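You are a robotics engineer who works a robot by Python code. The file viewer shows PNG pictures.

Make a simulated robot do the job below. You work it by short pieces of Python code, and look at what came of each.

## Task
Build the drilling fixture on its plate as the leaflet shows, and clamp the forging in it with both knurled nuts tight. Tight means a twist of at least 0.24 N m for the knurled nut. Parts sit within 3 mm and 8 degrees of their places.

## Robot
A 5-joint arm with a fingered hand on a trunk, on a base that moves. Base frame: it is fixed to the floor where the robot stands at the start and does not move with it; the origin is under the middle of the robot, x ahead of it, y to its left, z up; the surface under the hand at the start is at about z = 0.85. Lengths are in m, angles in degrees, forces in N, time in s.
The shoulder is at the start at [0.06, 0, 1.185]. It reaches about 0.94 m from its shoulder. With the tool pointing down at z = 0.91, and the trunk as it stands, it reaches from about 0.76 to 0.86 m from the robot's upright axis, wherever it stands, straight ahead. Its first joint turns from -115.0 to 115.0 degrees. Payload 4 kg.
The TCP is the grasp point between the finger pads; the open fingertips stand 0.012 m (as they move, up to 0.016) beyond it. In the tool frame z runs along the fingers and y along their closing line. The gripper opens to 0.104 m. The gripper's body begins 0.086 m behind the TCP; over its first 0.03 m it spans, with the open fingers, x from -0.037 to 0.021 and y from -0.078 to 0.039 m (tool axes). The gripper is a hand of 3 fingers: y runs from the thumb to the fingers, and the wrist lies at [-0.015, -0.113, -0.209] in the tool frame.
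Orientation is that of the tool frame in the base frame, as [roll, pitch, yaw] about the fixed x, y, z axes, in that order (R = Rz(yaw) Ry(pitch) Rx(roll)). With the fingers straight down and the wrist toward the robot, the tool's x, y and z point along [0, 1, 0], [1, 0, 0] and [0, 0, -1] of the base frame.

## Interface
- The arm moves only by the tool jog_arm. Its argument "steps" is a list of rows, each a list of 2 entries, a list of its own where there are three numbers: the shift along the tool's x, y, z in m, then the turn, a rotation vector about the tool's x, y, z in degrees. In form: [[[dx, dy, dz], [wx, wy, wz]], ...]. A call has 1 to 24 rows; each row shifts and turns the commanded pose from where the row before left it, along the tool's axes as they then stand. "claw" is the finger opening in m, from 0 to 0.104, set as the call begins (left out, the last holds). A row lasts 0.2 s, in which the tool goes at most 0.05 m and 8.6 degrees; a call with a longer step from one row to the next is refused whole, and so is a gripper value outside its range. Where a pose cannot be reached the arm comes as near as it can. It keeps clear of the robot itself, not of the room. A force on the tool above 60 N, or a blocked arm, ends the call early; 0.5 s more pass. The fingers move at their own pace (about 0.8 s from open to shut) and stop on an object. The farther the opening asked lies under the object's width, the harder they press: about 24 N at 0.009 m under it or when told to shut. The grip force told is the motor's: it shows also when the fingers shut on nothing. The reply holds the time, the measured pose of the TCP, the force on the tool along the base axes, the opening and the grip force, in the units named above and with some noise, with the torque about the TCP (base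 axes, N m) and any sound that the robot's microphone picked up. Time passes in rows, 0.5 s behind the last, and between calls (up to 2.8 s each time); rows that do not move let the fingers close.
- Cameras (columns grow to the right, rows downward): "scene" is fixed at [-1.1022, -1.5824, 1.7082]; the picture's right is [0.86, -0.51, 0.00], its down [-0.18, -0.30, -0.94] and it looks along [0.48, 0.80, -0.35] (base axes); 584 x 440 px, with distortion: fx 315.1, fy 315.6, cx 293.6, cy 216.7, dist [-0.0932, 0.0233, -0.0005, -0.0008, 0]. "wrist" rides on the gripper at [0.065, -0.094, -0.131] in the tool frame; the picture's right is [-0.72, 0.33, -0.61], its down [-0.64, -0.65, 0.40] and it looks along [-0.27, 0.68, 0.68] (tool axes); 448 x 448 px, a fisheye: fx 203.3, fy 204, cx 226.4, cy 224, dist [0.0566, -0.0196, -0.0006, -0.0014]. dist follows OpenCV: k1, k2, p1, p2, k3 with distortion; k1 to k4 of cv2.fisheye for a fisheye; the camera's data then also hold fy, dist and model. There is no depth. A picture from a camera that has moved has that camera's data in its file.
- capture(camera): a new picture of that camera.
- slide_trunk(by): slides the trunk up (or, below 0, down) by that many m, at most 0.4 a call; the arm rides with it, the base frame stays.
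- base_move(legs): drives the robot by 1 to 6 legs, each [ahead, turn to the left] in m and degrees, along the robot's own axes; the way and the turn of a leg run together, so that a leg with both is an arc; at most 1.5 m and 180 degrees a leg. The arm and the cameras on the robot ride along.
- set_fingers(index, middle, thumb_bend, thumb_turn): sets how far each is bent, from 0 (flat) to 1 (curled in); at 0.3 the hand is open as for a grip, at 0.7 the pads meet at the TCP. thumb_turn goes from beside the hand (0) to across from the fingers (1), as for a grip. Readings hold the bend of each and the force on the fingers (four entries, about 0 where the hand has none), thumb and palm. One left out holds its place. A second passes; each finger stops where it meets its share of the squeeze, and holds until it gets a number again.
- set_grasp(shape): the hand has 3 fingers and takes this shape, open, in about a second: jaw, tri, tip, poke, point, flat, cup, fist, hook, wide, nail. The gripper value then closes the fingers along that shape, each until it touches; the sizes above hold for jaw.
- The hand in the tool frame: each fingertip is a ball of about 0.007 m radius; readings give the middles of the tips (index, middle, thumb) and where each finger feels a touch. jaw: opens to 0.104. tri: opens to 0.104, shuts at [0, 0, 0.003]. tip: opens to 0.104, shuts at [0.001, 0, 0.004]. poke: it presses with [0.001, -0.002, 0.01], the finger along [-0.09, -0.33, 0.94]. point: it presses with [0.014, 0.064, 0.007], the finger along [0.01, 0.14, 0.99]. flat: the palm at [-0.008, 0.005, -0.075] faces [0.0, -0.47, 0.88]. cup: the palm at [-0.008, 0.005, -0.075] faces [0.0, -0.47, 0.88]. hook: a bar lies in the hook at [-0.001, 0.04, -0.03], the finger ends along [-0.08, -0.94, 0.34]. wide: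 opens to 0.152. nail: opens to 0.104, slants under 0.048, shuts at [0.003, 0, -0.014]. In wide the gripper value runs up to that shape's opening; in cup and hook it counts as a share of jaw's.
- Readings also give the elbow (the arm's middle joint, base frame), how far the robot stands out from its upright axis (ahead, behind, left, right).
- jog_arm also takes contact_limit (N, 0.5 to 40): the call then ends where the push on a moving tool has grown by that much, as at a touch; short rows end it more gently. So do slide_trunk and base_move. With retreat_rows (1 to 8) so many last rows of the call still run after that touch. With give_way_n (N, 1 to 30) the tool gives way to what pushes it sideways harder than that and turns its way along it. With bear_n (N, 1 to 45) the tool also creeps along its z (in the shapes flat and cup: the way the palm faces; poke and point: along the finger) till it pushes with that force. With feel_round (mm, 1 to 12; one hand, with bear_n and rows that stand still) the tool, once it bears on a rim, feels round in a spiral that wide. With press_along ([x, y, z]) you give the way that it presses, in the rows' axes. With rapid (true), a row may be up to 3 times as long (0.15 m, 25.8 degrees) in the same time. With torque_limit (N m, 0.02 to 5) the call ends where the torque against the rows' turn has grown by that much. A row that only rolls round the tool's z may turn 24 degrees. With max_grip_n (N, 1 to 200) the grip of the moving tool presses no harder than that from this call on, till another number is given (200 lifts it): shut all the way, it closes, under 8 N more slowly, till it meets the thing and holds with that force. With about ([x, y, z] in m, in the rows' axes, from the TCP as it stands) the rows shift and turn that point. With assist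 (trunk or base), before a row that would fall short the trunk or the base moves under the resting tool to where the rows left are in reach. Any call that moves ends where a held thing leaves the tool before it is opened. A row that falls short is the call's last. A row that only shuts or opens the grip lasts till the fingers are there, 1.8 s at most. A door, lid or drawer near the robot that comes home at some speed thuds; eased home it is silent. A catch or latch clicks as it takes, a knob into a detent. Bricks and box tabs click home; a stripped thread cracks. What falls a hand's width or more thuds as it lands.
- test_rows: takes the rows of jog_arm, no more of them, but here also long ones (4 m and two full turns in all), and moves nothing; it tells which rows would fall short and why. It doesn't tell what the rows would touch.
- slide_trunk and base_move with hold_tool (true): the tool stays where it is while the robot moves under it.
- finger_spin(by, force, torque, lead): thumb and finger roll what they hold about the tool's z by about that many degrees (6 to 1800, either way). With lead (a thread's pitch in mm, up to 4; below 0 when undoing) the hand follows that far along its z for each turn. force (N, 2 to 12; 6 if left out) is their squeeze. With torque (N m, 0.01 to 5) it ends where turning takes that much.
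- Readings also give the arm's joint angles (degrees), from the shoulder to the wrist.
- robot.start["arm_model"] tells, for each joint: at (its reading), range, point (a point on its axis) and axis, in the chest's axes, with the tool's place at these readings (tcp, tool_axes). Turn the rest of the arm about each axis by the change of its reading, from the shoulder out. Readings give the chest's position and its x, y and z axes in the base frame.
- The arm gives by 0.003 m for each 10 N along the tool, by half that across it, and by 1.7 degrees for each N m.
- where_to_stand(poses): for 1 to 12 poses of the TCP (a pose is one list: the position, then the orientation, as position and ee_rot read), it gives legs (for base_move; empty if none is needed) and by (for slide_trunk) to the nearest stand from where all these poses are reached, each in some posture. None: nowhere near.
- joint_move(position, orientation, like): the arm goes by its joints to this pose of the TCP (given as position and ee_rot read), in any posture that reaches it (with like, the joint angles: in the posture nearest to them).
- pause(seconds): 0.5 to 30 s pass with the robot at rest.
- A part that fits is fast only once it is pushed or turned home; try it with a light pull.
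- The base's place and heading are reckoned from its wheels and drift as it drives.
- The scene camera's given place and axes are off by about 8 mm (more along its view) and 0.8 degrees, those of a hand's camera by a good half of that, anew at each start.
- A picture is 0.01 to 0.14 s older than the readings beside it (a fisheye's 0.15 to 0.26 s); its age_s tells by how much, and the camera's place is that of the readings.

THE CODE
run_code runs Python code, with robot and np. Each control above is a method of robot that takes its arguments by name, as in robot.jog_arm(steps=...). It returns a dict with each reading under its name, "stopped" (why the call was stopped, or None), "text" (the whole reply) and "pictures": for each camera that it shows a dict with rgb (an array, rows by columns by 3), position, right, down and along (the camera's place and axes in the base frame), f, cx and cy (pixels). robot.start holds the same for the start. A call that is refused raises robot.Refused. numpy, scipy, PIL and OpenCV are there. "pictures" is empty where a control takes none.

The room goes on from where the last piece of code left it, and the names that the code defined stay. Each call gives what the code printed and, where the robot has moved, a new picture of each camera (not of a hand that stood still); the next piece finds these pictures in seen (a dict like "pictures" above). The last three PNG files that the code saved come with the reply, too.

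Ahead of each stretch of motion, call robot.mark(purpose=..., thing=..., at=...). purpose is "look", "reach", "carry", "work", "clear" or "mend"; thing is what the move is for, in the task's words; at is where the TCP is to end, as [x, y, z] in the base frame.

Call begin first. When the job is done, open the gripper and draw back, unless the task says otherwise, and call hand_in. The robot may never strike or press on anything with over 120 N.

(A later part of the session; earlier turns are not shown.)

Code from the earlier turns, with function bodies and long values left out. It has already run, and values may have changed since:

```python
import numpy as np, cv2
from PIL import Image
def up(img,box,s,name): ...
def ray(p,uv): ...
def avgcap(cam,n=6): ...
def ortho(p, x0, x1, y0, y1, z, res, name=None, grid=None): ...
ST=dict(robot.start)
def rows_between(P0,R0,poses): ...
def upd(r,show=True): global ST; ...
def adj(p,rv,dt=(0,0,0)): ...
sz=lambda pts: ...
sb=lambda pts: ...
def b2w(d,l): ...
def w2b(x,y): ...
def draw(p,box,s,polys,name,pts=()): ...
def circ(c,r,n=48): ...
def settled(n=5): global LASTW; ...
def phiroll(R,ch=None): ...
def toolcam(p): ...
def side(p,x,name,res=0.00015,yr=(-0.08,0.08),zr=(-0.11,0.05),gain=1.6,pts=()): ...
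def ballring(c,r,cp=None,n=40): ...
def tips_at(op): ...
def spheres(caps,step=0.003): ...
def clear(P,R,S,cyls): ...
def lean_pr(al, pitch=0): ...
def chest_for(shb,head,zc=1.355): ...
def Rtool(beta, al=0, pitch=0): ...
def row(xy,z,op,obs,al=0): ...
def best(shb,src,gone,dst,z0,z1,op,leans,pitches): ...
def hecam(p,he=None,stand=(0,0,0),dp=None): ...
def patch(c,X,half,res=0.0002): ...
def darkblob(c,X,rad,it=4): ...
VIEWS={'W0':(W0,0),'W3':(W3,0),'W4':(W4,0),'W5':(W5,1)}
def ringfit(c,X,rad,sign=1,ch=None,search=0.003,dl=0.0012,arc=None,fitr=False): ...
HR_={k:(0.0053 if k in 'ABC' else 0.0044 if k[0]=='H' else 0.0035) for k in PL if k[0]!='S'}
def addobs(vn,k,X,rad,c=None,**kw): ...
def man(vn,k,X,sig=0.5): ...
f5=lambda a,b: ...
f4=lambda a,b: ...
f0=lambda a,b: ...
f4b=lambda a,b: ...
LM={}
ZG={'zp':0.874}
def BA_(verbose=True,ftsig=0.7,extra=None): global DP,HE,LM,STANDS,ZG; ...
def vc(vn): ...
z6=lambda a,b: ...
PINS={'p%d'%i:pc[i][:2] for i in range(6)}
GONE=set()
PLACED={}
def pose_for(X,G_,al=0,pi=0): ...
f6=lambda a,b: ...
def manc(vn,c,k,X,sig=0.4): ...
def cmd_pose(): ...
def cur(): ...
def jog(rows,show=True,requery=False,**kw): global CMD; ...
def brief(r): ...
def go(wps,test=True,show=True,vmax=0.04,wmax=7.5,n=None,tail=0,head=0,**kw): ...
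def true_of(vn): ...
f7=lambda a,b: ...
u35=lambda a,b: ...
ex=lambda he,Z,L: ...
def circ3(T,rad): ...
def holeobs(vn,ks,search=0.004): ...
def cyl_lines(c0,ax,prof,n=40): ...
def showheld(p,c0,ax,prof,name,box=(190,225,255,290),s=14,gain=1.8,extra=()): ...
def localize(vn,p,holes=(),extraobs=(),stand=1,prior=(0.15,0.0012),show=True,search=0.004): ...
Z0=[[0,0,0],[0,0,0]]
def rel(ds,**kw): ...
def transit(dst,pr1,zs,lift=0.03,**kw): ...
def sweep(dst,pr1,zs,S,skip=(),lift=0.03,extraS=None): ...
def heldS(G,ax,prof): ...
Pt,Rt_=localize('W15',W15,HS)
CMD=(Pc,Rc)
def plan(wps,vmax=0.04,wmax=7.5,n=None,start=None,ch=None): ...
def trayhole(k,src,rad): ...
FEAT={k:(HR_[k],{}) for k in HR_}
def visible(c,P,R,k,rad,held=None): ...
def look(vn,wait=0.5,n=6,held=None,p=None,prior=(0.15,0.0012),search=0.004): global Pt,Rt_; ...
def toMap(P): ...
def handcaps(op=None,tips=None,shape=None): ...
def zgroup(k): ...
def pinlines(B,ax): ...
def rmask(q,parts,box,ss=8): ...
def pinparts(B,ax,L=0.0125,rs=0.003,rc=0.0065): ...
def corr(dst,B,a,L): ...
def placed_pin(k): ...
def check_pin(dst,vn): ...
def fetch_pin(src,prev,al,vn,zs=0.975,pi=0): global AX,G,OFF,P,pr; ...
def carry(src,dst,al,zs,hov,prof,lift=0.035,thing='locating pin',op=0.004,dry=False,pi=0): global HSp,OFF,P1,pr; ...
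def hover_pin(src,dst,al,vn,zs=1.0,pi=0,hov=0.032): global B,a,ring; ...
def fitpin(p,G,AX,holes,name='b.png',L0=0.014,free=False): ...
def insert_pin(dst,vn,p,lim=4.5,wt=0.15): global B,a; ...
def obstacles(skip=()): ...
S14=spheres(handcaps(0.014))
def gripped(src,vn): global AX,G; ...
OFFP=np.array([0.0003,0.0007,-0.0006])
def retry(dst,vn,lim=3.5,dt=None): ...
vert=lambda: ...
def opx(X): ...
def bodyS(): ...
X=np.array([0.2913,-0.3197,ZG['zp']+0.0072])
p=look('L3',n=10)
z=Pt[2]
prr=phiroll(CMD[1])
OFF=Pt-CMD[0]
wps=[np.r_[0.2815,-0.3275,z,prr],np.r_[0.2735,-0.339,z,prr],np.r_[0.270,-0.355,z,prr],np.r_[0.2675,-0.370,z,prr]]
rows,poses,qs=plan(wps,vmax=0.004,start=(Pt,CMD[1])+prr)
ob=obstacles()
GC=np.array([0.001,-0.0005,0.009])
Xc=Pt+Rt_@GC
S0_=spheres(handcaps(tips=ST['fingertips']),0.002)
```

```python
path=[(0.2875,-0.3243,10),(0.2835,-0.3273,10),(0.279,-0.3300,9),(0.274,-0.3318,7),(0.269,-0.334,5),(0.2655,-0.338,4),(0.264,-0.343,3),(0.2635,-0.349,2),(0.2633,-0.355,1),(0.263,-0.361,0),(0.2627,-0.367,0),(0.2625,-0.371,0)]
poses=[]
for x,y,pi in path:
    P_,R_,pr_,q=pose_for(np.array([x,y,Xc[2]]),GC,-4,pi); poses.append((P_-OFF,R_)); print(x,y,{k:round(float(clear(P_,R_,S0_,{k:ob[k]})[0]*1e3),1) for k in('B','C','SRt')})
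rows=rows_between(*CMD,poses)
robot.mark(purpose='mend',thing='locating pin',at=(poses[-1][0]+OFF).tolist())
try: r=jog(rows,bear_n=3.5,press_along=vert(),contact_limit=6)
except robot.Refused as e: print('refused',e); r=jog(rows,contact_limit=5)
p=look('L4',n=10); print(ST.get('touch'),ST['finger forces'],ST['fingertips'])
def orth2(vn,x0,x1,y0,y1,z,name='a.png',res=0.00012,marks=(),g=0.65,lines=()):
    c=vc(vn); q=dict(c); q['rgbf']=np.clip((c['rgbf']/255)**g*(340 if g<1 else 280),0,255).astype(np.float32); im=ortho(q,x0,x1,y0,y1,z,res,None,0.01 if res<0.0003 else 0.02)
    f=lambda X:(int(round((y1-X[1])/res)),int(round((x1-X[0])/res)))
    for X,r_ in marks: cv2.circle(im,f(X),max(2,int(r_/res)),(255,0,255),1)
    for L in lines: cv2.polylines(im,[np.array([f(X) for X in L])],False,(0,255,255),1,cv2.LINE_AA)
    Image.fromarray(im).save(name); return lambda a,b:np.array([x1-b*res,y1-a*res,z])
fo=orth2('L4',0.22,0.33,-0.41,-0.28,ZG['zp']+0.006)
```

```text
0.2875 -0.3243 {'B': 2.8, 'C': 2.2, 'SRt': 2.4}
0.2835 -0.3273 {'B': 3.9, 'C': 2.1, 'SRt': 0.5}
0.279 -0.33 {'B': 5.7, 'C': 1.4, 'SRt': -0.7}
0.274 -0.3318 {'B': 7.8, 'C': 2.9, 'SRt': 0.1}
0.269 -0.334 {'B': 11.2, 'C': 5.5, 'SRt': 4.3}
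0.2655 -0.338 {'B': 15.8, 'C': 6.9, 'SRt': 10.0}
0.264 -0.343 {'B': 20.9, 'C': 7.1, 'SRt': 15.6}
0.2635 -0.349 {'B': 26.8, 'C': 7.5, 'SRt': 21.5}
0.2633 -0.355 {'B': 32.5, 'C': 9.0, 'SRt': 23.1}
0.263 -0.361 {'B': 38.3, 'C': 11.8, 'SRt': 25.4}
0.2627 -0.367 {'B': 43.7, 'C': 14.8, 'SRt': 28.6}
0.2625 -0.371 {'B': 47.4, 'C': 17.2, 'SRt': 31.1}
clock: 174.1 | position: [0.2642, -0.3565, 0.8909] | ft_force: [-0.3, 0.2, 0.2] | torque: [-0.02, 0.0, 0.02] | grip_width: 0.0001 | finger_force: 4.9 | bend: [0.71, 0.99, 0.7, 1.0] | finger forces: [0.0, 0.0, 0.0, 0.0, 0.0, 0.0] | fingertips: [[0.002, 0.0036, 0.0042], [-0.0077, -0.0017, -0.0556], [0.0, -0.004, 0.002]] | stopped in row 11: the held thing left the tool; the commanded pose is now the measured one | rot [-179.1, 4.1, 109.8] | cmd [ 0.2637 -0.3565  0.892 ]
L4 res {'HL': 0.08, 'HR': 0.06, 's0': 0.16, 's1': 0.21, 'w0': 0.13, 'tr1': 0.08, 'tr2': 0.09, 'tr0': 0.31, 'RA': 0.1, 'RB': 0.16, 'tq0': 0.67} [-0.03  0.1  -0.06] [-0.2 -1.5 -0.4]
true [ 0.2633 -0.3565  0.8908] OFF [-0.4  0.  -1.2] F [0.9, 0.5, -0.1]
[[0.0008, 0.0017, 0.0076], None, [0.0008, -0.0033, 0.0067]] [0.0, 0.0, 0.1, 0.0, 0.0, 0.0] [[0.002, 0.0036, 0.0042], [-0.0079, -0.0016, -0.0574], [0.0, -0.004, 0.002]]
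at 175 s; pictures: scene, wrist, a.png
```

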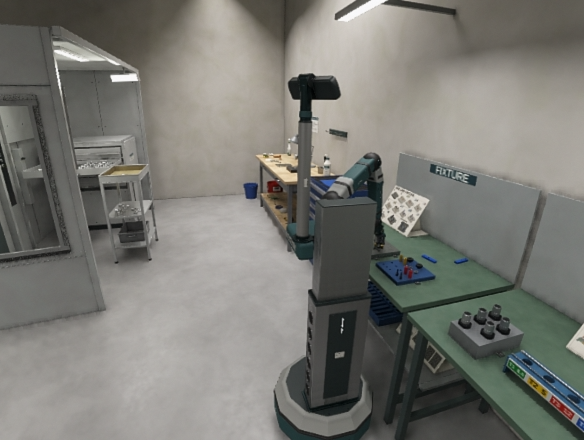

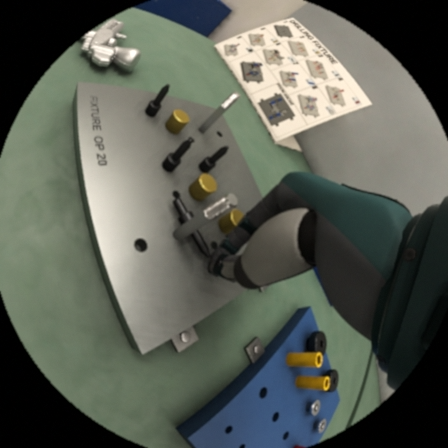

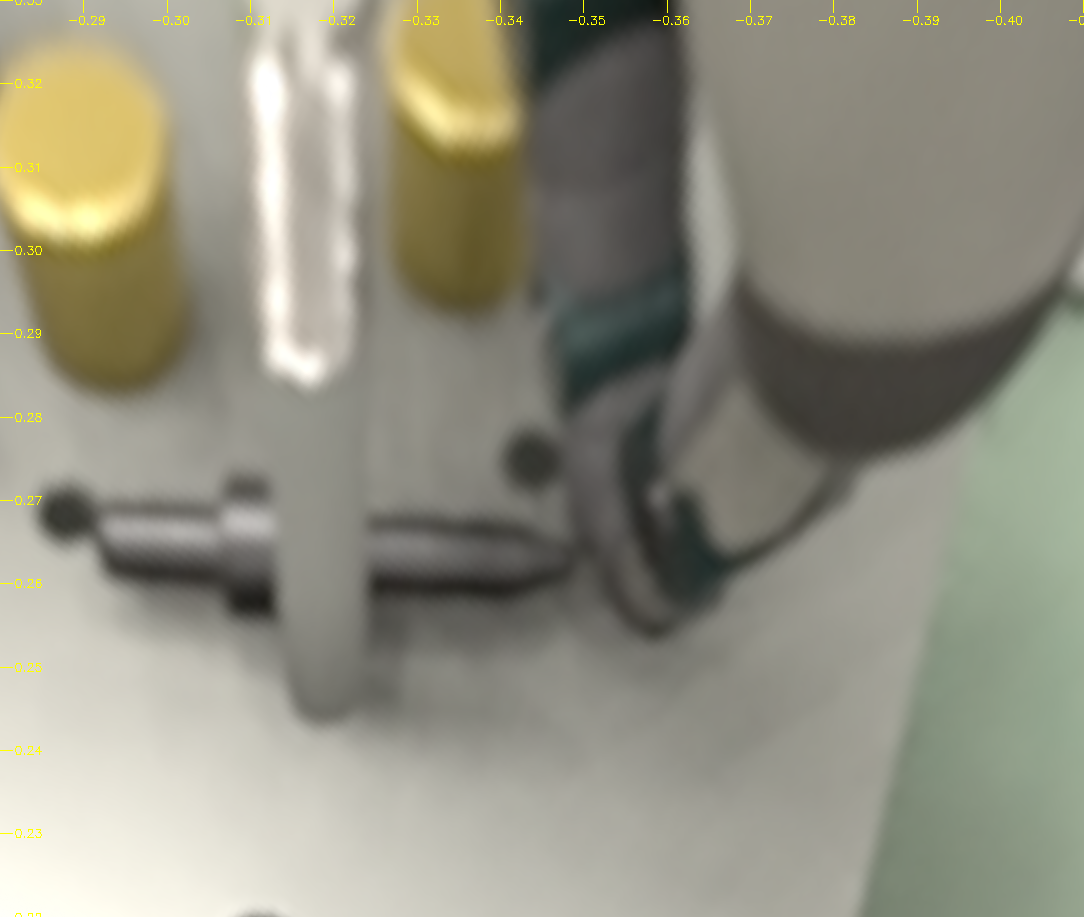

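```python
Ea,Eb=fo(100,537),fo(572,560); U=(Eb-Ea)/np.linalg.norm(Eb-Ea); print(Ea,Eb,np.degrees(np.arctan2(U[1],U[0])))
X=Ea+U*0.0405; X[2]=ZG['zp']+0.0065; GC=np.array([0.0006,0,0.006]); ALr=12; OFF=np.array([0.0,0.0002,-0.0008])
P,R,pr,q=pose_for(X,GC,ALr,0); print(P,np.degrees(np.arctan2(R[1,1],R[0,1])),{k:round(float(clear(P,R,S14,{k:ob[k]})[0]*1e3),1) for k in('B','C','SRt')})
wps=[np.r_[Pt+[0,0,0.002],phiroll(CMD[1])],np.r_[P+[0,0,0.004],pr]]
rows,poses,qs=plan(wps,n=20); print(min(clear(P_,R_,S14,ob) for P_,R_ in poses))
robot.mark(purpose='mend',thing='locating pin',at=P.tolist())
r=go(wps,vmax=0.008,wmax=5,claw=0.015,head=1,show=False)
r=rel([[0,0,-0.003]]*3,contact_limit=2.5)
p=look('L5',n=10); print('pin axis point in tool',Rt_.T@(X-Pt),ST.get('touch'),ST['finger forces'])
fo=orth2('L5',0.22,0.33,-0.39,-0.26,ZG['zp']+0.006,lines=[[Ea,Eb]])
```

```text
[ 0.2656 -0.292   0.8828] [ 0.2628 -0.3486  0.8828] -92.78974867051468
[ 0.2636 -0.3343  0.889 ] -0.5296061314706895 {'B': 22.8, 'C': -0.1, 'SRt': 3.0}
(np.float64(0.002176699597089297), 'C')
clock: 178.1 | position: [0.2648, -0.335, 0.8915] | ft_force: [0.2, 0.8, 0.2] | torque: [-0.01, 0.03, 0.0] | grip_width: 0.0149 | finger_force: 0.2 | bend: [0.64, 0.93, 0.65, 1.0] | finger forces: [0.0, 0.0, 0.0, 0.0, 0.7, 0.0] | fingertips: [[-0.0002, 0.0138, 0.0038], [-0.0085, -0.0047, -0.0468], [-0.0001, -0.0167, 0.0033]] | touch: [-, -, [-0.0062, -0.0179, 0.0118]] | stopped in row 3: the force on the tool changed by as much as was asked; the commanded pose now lies on the row's line, as far along as the tool got | rot [-179.9, -11.8, 89.6] | cmd [ 0.264  -0.3345  0.8908]
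L5 res {'HL': 0.12, 'HR': 0.26, 'P2': 0.06, 'tr1': 0.07, 'tr2': 0.1, 'tr0': 0.33, 'RA': 0.13, 'RB': 0.09, 'tq0': 0.43, 'tq1': 0.62} [0.03 0.05 0.04] [0.3 1.6 0.3]
true [ 0.2646 -0.3344  0.8906] OFF [ 0.6  0.  -0.2] F [0.0, 0.2, -0.8]
pin axis point in tool [ 0.0004 -0.001   0.0075] [None, None, [-0.0062, -0.0179, 0.0118]] [0.0, 0.1, 0.0, 0.0, 0.0, 0.1]
at 179 s; pictures: scene, wrist, a.png
```

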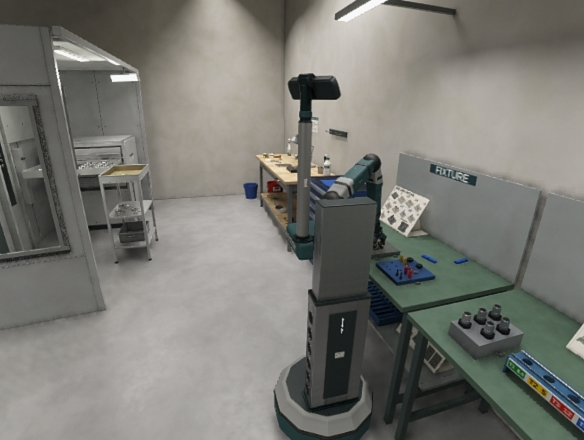

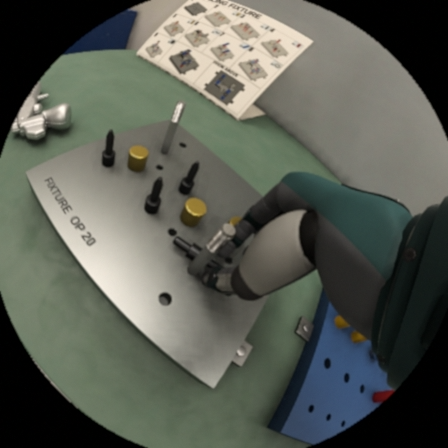

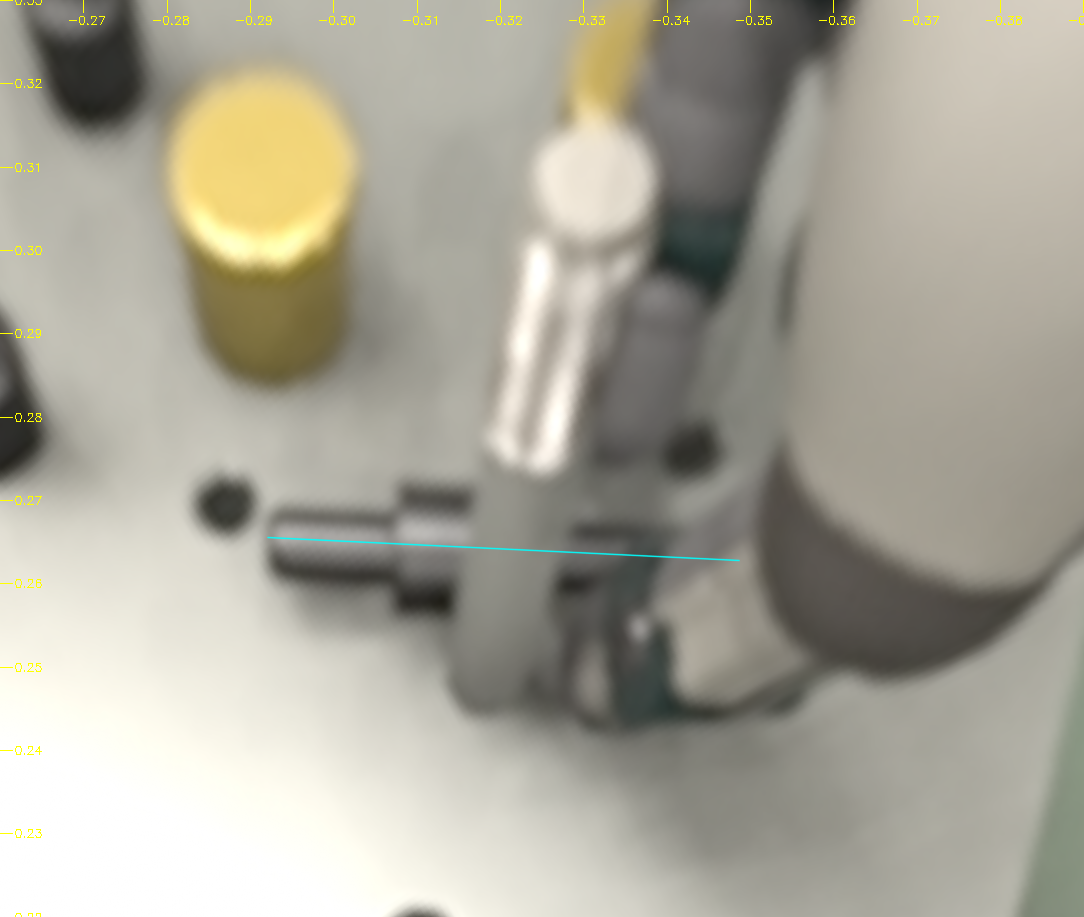

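```python
r=rel([[0,0,-0.0012],[0,0,0],[0,0,0],[0,0,0]],claw=0.0,max_grip_n=5)
p=look('L6',n=10); print('pin axis point in tool',Rt_.T@(X-Pt),ST.get('touch'),ST['finger forces'],ST['fingertips'])
fo=orth2('L6',0.22,0.33,-0.39,-0.26,ZG['zp']+0.006,lines=[[Ea,Eb]])
```

```text
clock: 179.9 | position: [0.2649, -0.3346, 0.8906] | ft_force: [0.1, 0.0, 3.3] | mean force: [-0.88, -0.14, 2.88] | torque: [0.0, 0.09, 0.0] | grip_width: 0.0046 | finger_force: 4.4 | bend: [0.69, 0.95, 0.68, 1.0] | finger forces: [3.8, 0.1, 0.0, 0.0, 6.7, 0.0] | fingertips: [[0.0007, 0.0079, 0.0038], [-0.0093, -0.0038, -0.051], [-0.0003, -0.0102, 0.0029]] | touch: [[0.0013, 0.0037, 0.0068], -, [-0.0028, -0.0079, 0.0077]] | rot [-179.8, -11.8, 89.6] | cmd [ 0.264  -0.3345  0.8896]
L6 res {'HL': 0.1, 'HR': 0.3, 'P2': 0.07, 'tr1': 0.03, 'tr2': 0.13, 'tr0': 0.3, 'RA': 0.09, 'RB': 0.08, 'tq0': 0.47, 'tq1': 0.6} [ 0.03 -0.    0.02] [-0.9  0.3  0.5]
true [ 0.2635 -0.334   0.8902] OFF [-0.5  0.4  0.6] F [-0.7, -0.4, 2.9]
pin axis point in tool [0.0001 0.0001 0.0071] [[0.001, 0.003, 0.0054], None, [-0.003, -0.0082, 0.0072]] [3.8, 0.0, 0.1, 0.0, 6.6, 0.0] [[0.0007, 0.0079, 0.0038], [-0.0092, -0.0027, -0.0554], [-0.0003, -0.0102, 0.0029]]
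at 180 s; pictures: scene, wrist, a.png
```

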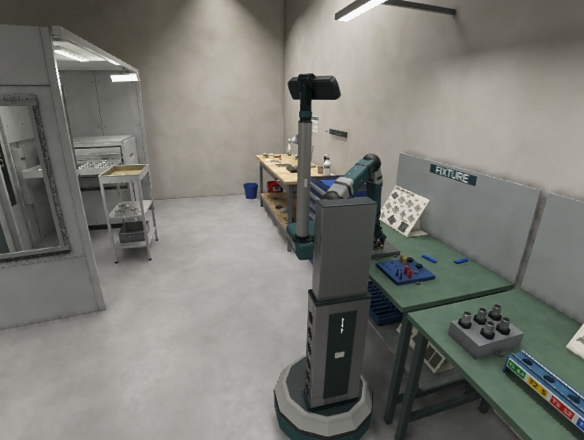

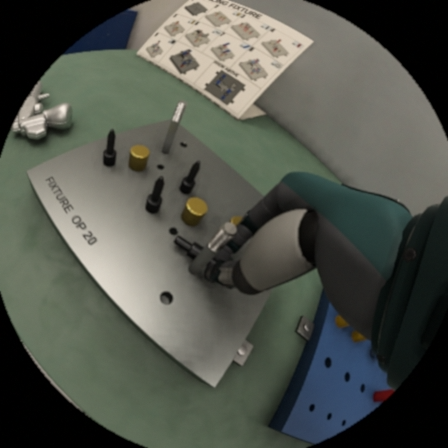

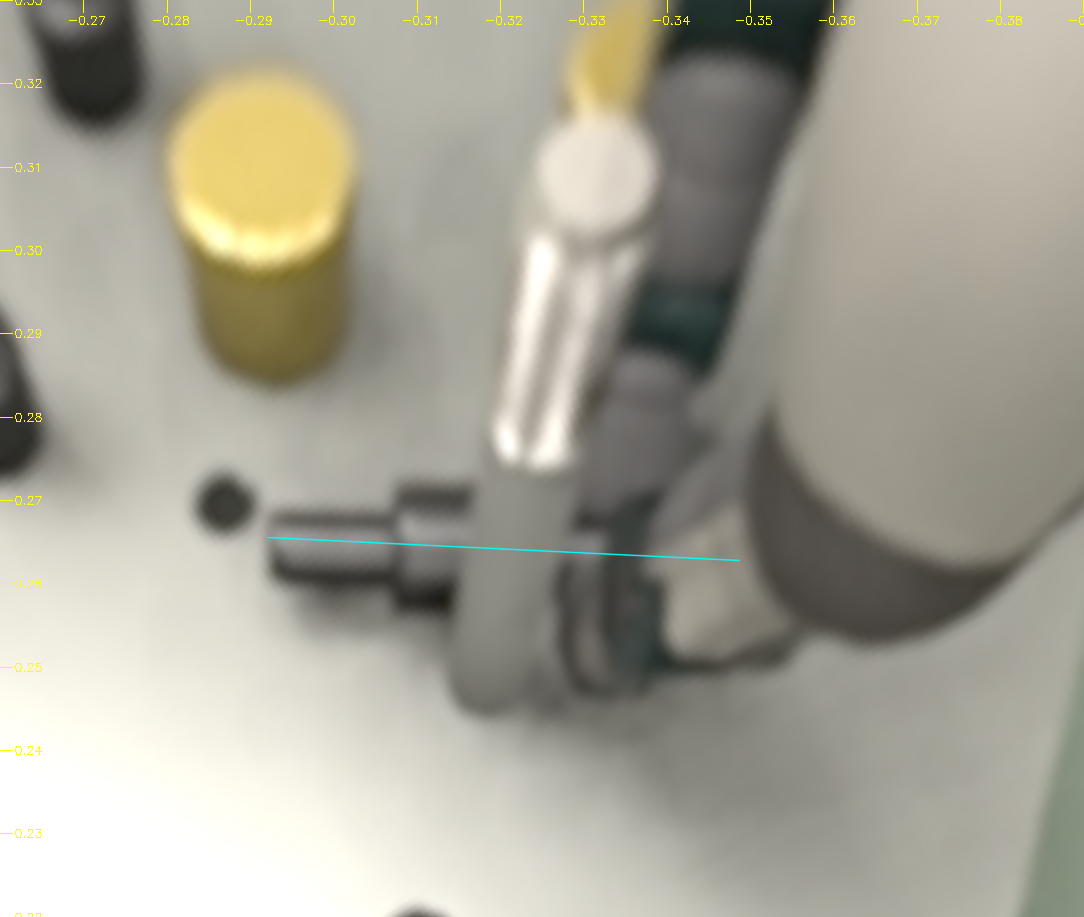

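```python
import inspect
print({k:np.round(v,4).tolist() for k,v in LM.items()})
print(FEAT); print(PINS); print(GONE,PLACED); print(HR_); print(ZG)
print(list(VIEWS.keys()))
p=avgcap('wrist',6)
from PIL import Image
Image.fromarray(p['rgb'].astype(np.uint8)).resize((1120,1120),Image.LANCZOS).save('/tmp/a.png')
```

```text
{'A': [0.3178, -0.2118, 0.8768], 'B': [0.2969, -0.2925, 0.8768], 'C': [0.3071, -0.3353, 0.8768], 'HL': [0.3956, -0.2277, 0.8768], 'HR': [0.2182, -0.3107, 0.8768], 'P1': [0.299, -0.1876, 0.8768], 'P2': [0.3351, -0.2315, 0.8768], 'P3': [0.3252, -0.2704, 0.8768], 'P4': [0.2819, -0.2574, 0.8768], 'P5': [0.2734, -0.2863, 0.8768], 'P6': [0.2801, -0.3445, 0.8768], 'SLt': [0.3628, -0.2204, 0.9442], 'SRt': [0.2511, -0.3185, 0.9442], 'cBL': [0.2312, -0.1292, 0.8768], 'cBR': [0.1712, -0.3736, 0.8768], 'cTL': [0.4412, -0.18, 0.8768], 'cTR': [0.3787, -0.4237, 0.8768], 'h0': [0.1962, -0.6294, 0.9206], 'h1': [0.1863, -0.6697, 0.9206], 'n0': [0.331, -0.542, 0.8911], 'n1': [0.316, -0.6207, 0.8911], 'r0': [0.2279, -0.5, 0.8907], 'r1': [0.2174, -0.5428, 0.8907], 'r2': [0.2065, -0.5857, 0.8907], 's0': [0.285, -0.514, 0.9105], 's1': [0.2753, -0.5529, 0.9105], 'tBL': [0.1459, -0.4547, 0.8715], 'tBR': [0.0935, -0.6691, 0.8715], 'tTL': [0.3801, -0.5119, 0.8715], 'tTR': [0.3278, -0.7264, 0.8715], 'w0': [0.262, -0.6064, 0.8833], 'w1': [0.2502, -0.6556, 0.8833], 'q0': [0.1738, -0.487, 0.9125], 'q1': [0.1655, -0.5199, 0.9125], 'q2': [0.1574, -0.5528, 0.9125], 'q3': [0.1495, -0.5858, 0.9125], 'q4': [0.1413, -0.6182, 0.9125], 'q5': [0.1334, -0.6519, 0.9125], 'tr1': [0.2173, -0.5427, 0.8715], 'tr2': [0.2069, -0.5855, 0.8715], 'RB': [0.297, -0.2923, 0.8962], 'RC': [0.3071, -0.3359, 0.8962], 'tr0': [0.2283, -0.5, 0.8715], 'RA': [0.3176, -0.2117, 0.8962], 'tq0': [0.1738, -0.487, 0.8715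], 'tq1': [0.1655, -0.5199, 0.8715], 'tq2': [0.1574, -0.5528, 0.8715], 'tq3': [0.1495, -0.5858, 0.8715]}
{'HL': (0.0044, {}), 'HR': (0.0044, {}), 'P2': (0.0035, {}), 'P6': (0.0035, {}), 's0': (0.0042, {'sign': 1, 'ch': (1, 1, -2)}), 's1': (0.0042, {'sign': 1, 'ch': (1, 1, -2)}), 'h0': (0.002, {'sign': -1, 'ch': (0, 0.3, 1), 'dl': 0.001}), 'h1': (0.002, {'sign': -1, 'ch': (0, 0.3, 1), 'dl': 0.001}), 'w0': (0.0115, {'sign': -1, 'ch': (1, 0.5, 0)}), 'w1': (0.0115, {'sign': -1, 'ch': (1, 0.5, 0)}), 'tr1': (0.0056, {'sign': 1, 'ch': (0.3, 0.5, 1)}), 'tr2': (0.0056, {'sign': 1, 'ch': (0.3, 0.5, 1)}), 'tr0': (0.0056, {'sign': 1, 'ch': (0.3, 0.5, 1)}), 'RA': (0.0102, {'sign': -1, 'ch': (1, 1, -2)}), 'RB': (0.0102, {'sign': -1, 'ch': (1, 1, -2)}), 'RC': (0.0102, {'sign': -1, 'ch': (1, 1, -2)}), 'tq0': (0.0036, {'sign': 1, 'ch': (0.3, 0.5, 1)}), 'tq1': (0.0036, {'sign': 1, 'ch': (0.3, 0.5, 1)}), 'tq2': (0.0036, {'sign': 1, 'ch': (0.3, 0.5, 1)}), 'tq3': (0.0036, {'sign': 1, 'ch': (0.3, 0.5, 1)})}
{'p0': array([ 0.1738, -0.487 ]), 'p1': array([ 0.1655, -0.5199]), 'p2': array([ 0.1574, -0.5528]), 'p3': array([ 0.1495, -0.5858]), 'p4': array([ 0.1413, -0.6182]), 'p5': array([ 0.1334, -0.6519])}
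{'r2', 'p1', 'p0', 'p2', 'p3', 'r1', 'r0'} {'C': (0.0102, 0.019), 'B': (0.0102, 0.019), 'A': (0.0102, 0.019), 'P4': (0.0045, 0.041), 'P1': (0.0045, 0.041), 'P3': (0.0045, 0.041)}
{'HL': 0.0044, 'HR': 0.0044, 'A': 0.0053, 'B': 0.0053, 'C': 0.0053, 'P1': 0.0035, 'P2': 0.0035, 'P3': 0.0035, 'P4': 0.0035, 'P5': 0.0035, 'P6': 0.0035}
{'zR': np.float64(0.8962255533723127), 'zS': np.float64(0.9441829641177326), 'zh': np.float64(0.9206017753184009), 'zn': np.float64(0.8911050353929235), 'zp': np.float64(0.8767871473863389), 'zq': np.float64(0.9124722076859874), 'zr': np.float64(0.8906750013511264), 'zs': np.float64(0.9105413749748209), 'zt': np.float64(0.8714588000245955), 'zw': np.float64(0.8832622560771243)}
['W0', 'W3', 'W4', 'W5', 'W6', 'W7', 'W8', 'W9', 'W10', 'W11', 'W12', 'W13', 'W14', 'W15', 'W16', 'W17', 'W18', 'W19', 'W20', 'W21', 'W22', 'W23', 'W24', 'W25', 'W26', 'p1a', 'p1b', 'P1a', 'P1b', 'P1c', 'P1d', 'p2a', 'p2b', 'P3a', 'P3b', 'p3a', 'p3b', 'p3c', 'p3d', 'p3e', 'P5a', 'P5b', 'P5c', 'P5d', 'P5e', 'L1', 'L2', 'L3', 'L4', 'L5', 'L6']
at 180 s; pictures: a.png
```

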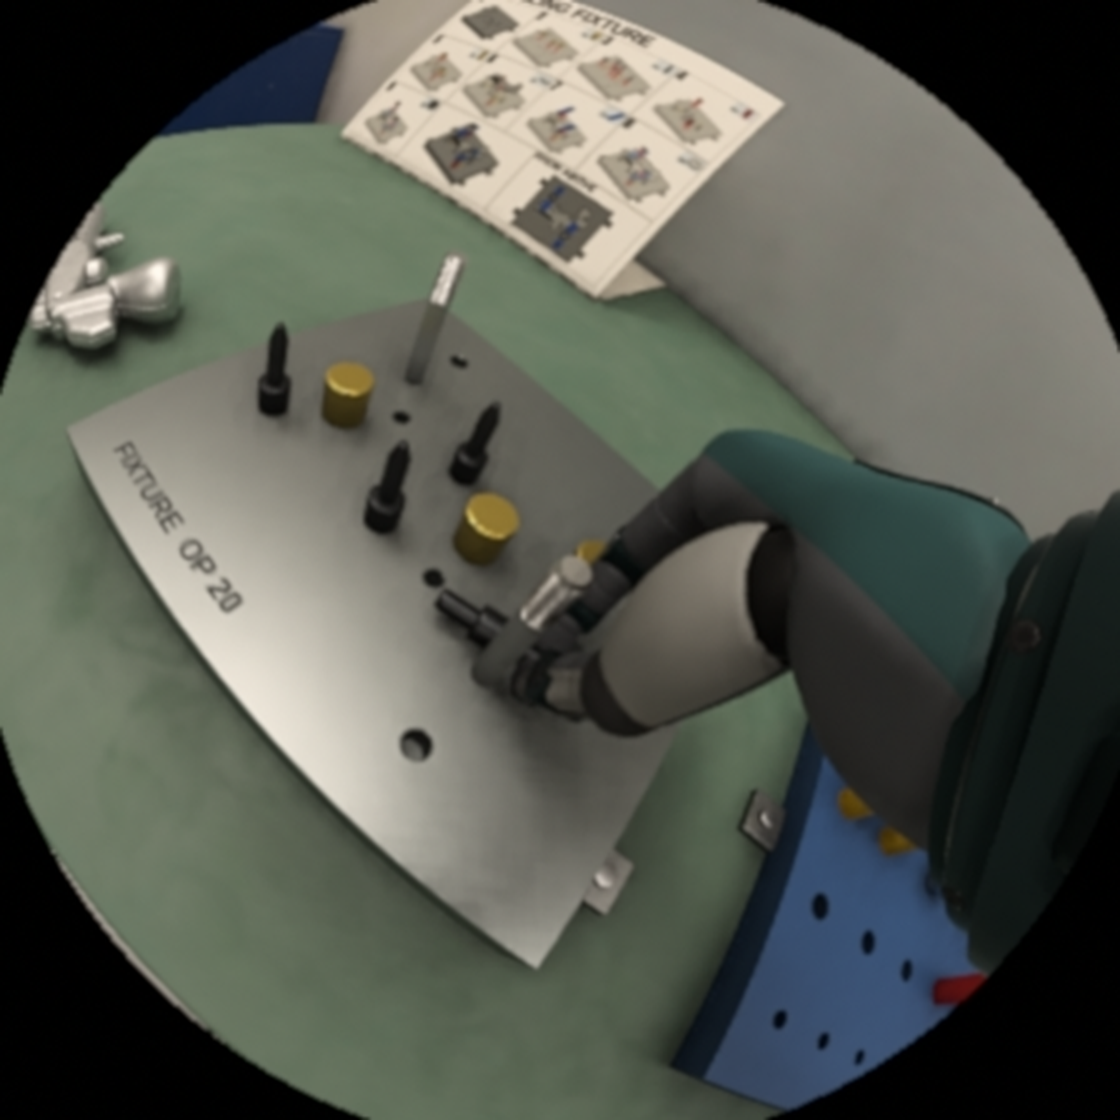

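```python
robot.mark(purpose='mend',thing='locating pin',at=[0.266,-0.334,0.900])
r=rel([[0.0003,0,0.0015],[0.0005,0,0.002],[0.0005,0,0.002],[0.0003,0,0.0025],[0,0,0.002]],max_grip_n=6)
print(ST['finger forces'],ST['touch'],ST['fingertips'])
p=look('L7',wait=0.5)
up(np.clip((p['rgbf']/255)**0.65*330,0,255).astype(np.uint8),(150,200,270,300),9,'/tmp/a.png')
```

```text
clock: 182.2 | position: [0.2643, -0.3343, 0.8979] | ft_force: [-0.6, -1.1, 0.5] | torque: [0.0, 0.01, -0.02] | grip_width: 0.0017 | finger_force: 3.5 | bend: [0.71, 0.98, 0.72, 1.0] | finger forces: [0.0, 0.0, 0.0, 0.0, 0.1, 0.0] | fingertips: [[0.0022, 0.0033, 0.003], [-0.0087, -0.0033, -0.0536], [0.0008, -0.0059, 0.0016]] | stopped in row 5: the held thing left the tool; the commanded pose is now the measured one | rot [-179.9, -11.8, 89.6] | cmd [ 0.2649 -0.3346  0.8982]
[0.0, 0.0, 0.0, 0.0, 0.1, 0.0] [[0.001, 0.003, 0.0054], None, [-0.003, -0.0082, 0.0072]] [[0.0022, 0.0033, 0.003], [-0.0087, -0.0033, -0.0536], [0.0008, -0.0059, 0.0016]]
L7 res {'HL': 0.03, 'HR': 0.15, 'P2': 0.07, 'tr1': 0.1, 'tr2': 0.08, 'tr0': 0.37, 'RA': 0.15, 'RB': 0.11, 'tq0': 0.46, 'tq1': 0.45} [0.08 0.   0.04] [-2.1  0.5  0.9]
true [ 0.2649 -0.3341  0.8984] OFF [-0.   0.6  0.2] F [0.8, -0.5, 0.1]
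at 183 s; pictures: scene, wrist, a.png
```

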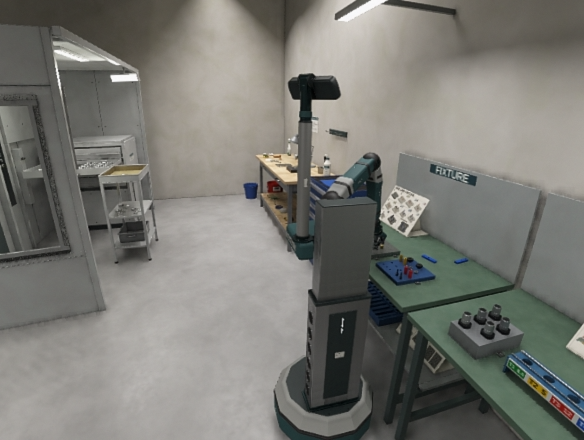

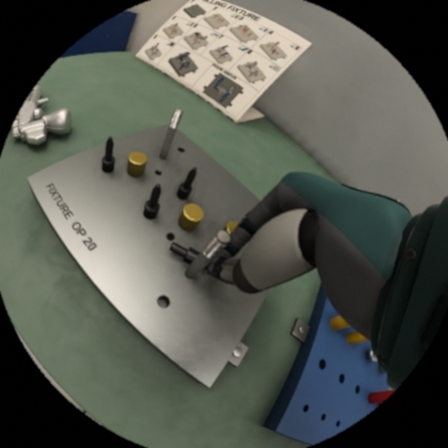

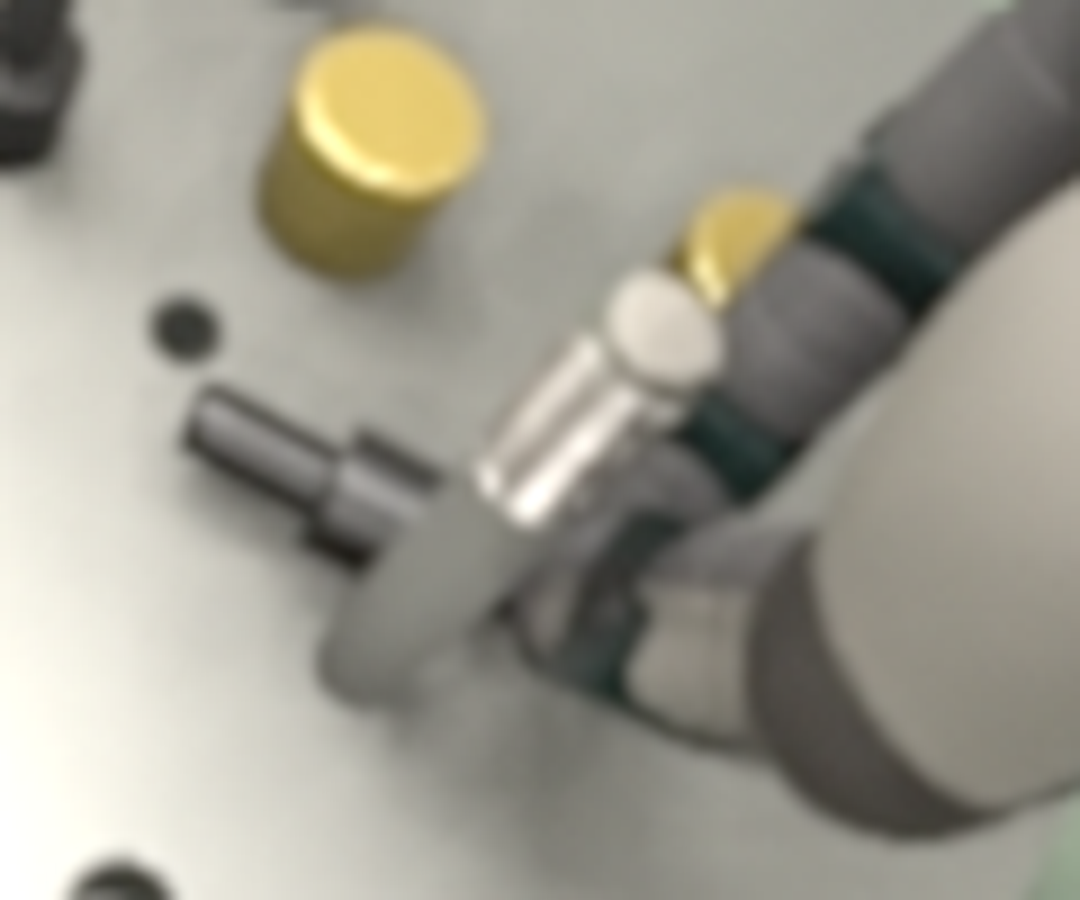

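```python
robot.mark(purpose='mend',thing='locating pin',at=[0.265,-0.336,0.968])
OFF=OFFP.copy(); pr=lean_pr(12,0)
go([np.r_[0.265,-0.3355,0.93,pr],np.r_[0.265,-0.336,0.968,pr]],vmax=0.03)
r=upd(robot.set_grasp(shape='nail')); print(ST['fingertips'],ST['bend'])
r=jog([Z0]*4,claw=0.02); print(ST['fingertips'],ST['bend'],ST['grip_width'])
p=look('L8',wait=0)
up(np.clip((p['rgbf']/255)**0.65*330,0,255).astype(np.uint8),(150,160,330,330),6,'/tmp/a.png')
```

```text
clock: 184.4 | position: [0.2655, -0.3365, 0.9712] | ft_force: [0.7, 0.0, 0.6] | torque: [0.02, 0.01, 0.02] | grip_width: 0.0006 | finger_force: 6.3 | bend: [0.71, 1.0, 0.72, 1.0] | finger forces: [0.0, 0.1, 0.0, 0.0, 0.0, 0.0] | fingertips: [[0.0022, 0.0033, 0.003], [-0.0083, -0.0013, -0.0585], [0.0005, -0.0052, 0.0022]] | rot [180.0, -11.9, 89.2] | cmd [ 0.2647 -0.3367  0.9686]
clock: 185.3
position: [0.2655, -0.3364, 0.9711]
ee_rot: [180.0, -11.9, 89.2]
ft_force: [-0.5, 0.6, 0.0]
torque: [0.0, -0.01, -0.02]
grip_width: 0.0964
finger_force: 0.1
shape: nail
bend: [0.32, 0.94, 0.32, 0.98]
finger forces: [0.1, 0.0, 0.0, 0.0, 0.1, 0.1]
fingertips: [[-0.0005, 0.0558, 0.0038], [-0.0087, -0.002, -0.0508], [0.0006, -0.0558, 0.003]]
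joint angles: [60.0, 43.4, 0.0, 122.0, 0.0, -23.9, 19.4]
elbow: [0.0289, -0.4247, 1.5071]
trunk travel left (down, up): [-0.798, 0.192]
robot x, y, heading: [-0.239, -0.5511, 74.9]
stands out: [0.362, 0.286, 0.326, 0.494]
chest position: [-0.2394, -0.5485, 1.2851]
chest axes: [[0.2645, 0.9644, 0.0], [-0.9644, 0.2645, 0.0], [0.0001, 0.0, 1.0]]
[[-0.0005, 0.0558, 0.0038], [-0.0087, -0.002, -0.0508], [0.0006, -0.0558, 0.003]] [0.32, 0.94, 0.32, 0.98]
clock: 187.9 | position: [0.2655, -0.3364, 0.9711] | ft_force: [-0.1, 0.1, 1.0] | mean force: [-0.01, -0.16, 0.0] | torque: [-0.02, -0.03, 0.03] | grip_width: 0.0196 | finger_force: 0.2 | bend: [0.72, 0.93, 0.5, 1.0] | finger forces: [0.1, 0.0, 0.0, 0.0, 0.0, 0.0] | fingertips: [[0.0029, 0.0171, -0.0127], [-0.0089, -0.0034, -0.0466], [0.0016, -0.0175, -0.0152]] | rot [180.0, -11.9, 89.2] | cmd [ 0.2647 -0.3367  0.9686]
[[0.0029, 0.0171, -0.0127], [-0.0089, -0.0034, -0.0466], [0.0016, -0.0175, -0.0152]] [0.72, 0.93, 0.5, 1.0] 0.0196
L8 res {'HL': 0.14, 'HR': 0.22, 'P2': 0.09, 'P6': 0.26, 's0': 0.25, 's1': 0.2, 'h0': 0.58, 'w0': 0.29, 'w1': 0.16, 'tr1': 0.06, 'tr2': 0.11, 'tr0': 0.22, 'RA': 0.13, 'RB': 0.15, 'tq0': 0.44, 'tq1': 0.48, 'tq2': 0.5, 'tq3': 0.29} [0.04 0.02 0.02] [-0.4  0.8  0.8]
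true [ 0.2646 -0.3368  0.9708] OFF [-0.1 -0.1  2.2] F [-0.1, 0.1, 1.0]
at 188 s; pictures: scene, wrist, a.png
```

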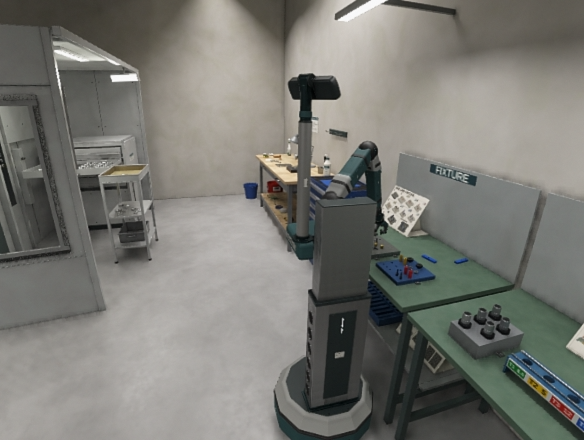

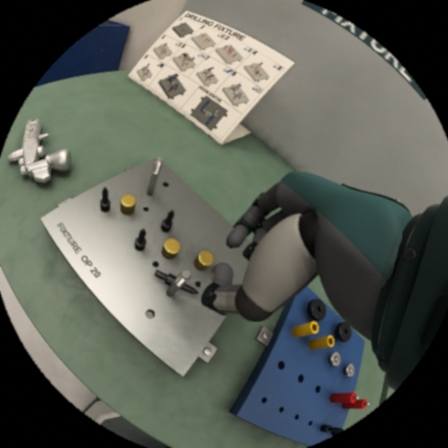

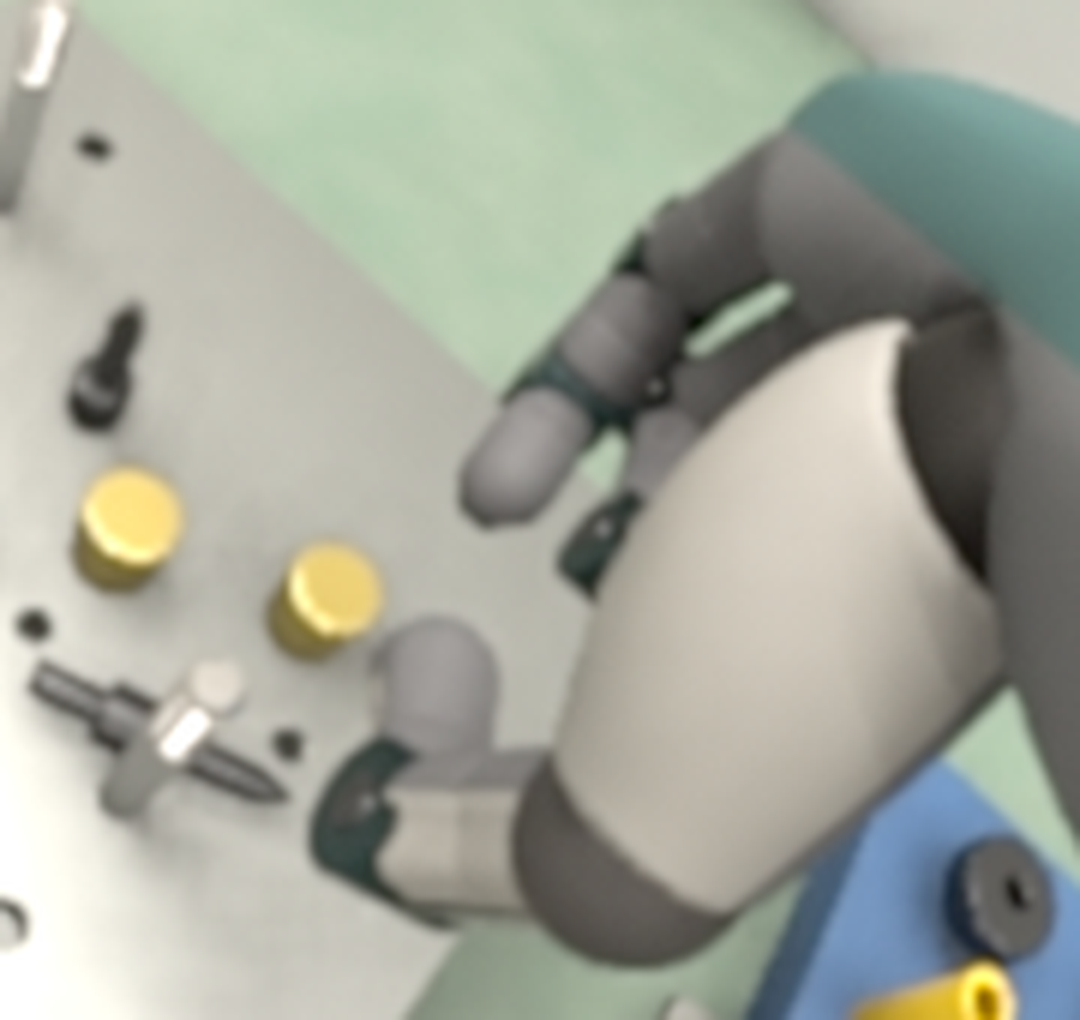

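```python
p=VIEWS['L8'][0]; q=hecam(toolcam(p))
def onx(q,uv,x):
    r=ray(q,uv); t=(x-q['position'][0])/r[:,0]; return q['position']+r*t[:,None]
q2=dict(q); q2['rgb']=np.clip((p['rgbf']/255)**0.65*330,0,255).astype(np.uint8)
T=np.array(ST['fingertips'])
polys=[(ballring(T[0],0.007,q['position'],32),(0,255,255)),(ballring(T[2],0.0075,q['position'],32),(0,255,255))]
for y in np.arange(-0.05,0.051,0.01): polys.append((np.array([[0.0025,y,z] for z in np.linspace(-0.05,0,12)]),(255,0,0) if abs(y)<1e-6 else (255,255,0)))
for z in np.arange(-0.05,0.001,0.01): polys.append((np.array([[0.0025,y,z] for y in np.linspace(-0.05,0.05,22)]),(255,0,0) if abs(z)<1e-6 else (255,255,0)))
draw(q2,(180,185,300,325),8,polys,'/tmp/a.png')
f=orth2('L8',0.235,0.30,-0.365,-0.275,ZG['zp']+0.0065,'/tmp/b.png',res=0.0001,marks=[(np.r_[0.2656,-0.292,0],0.001),(np.r_[0.2628,-0.3486,0],0.001)])
```

```text
at 188 s; pictures: a.png, b.png
```

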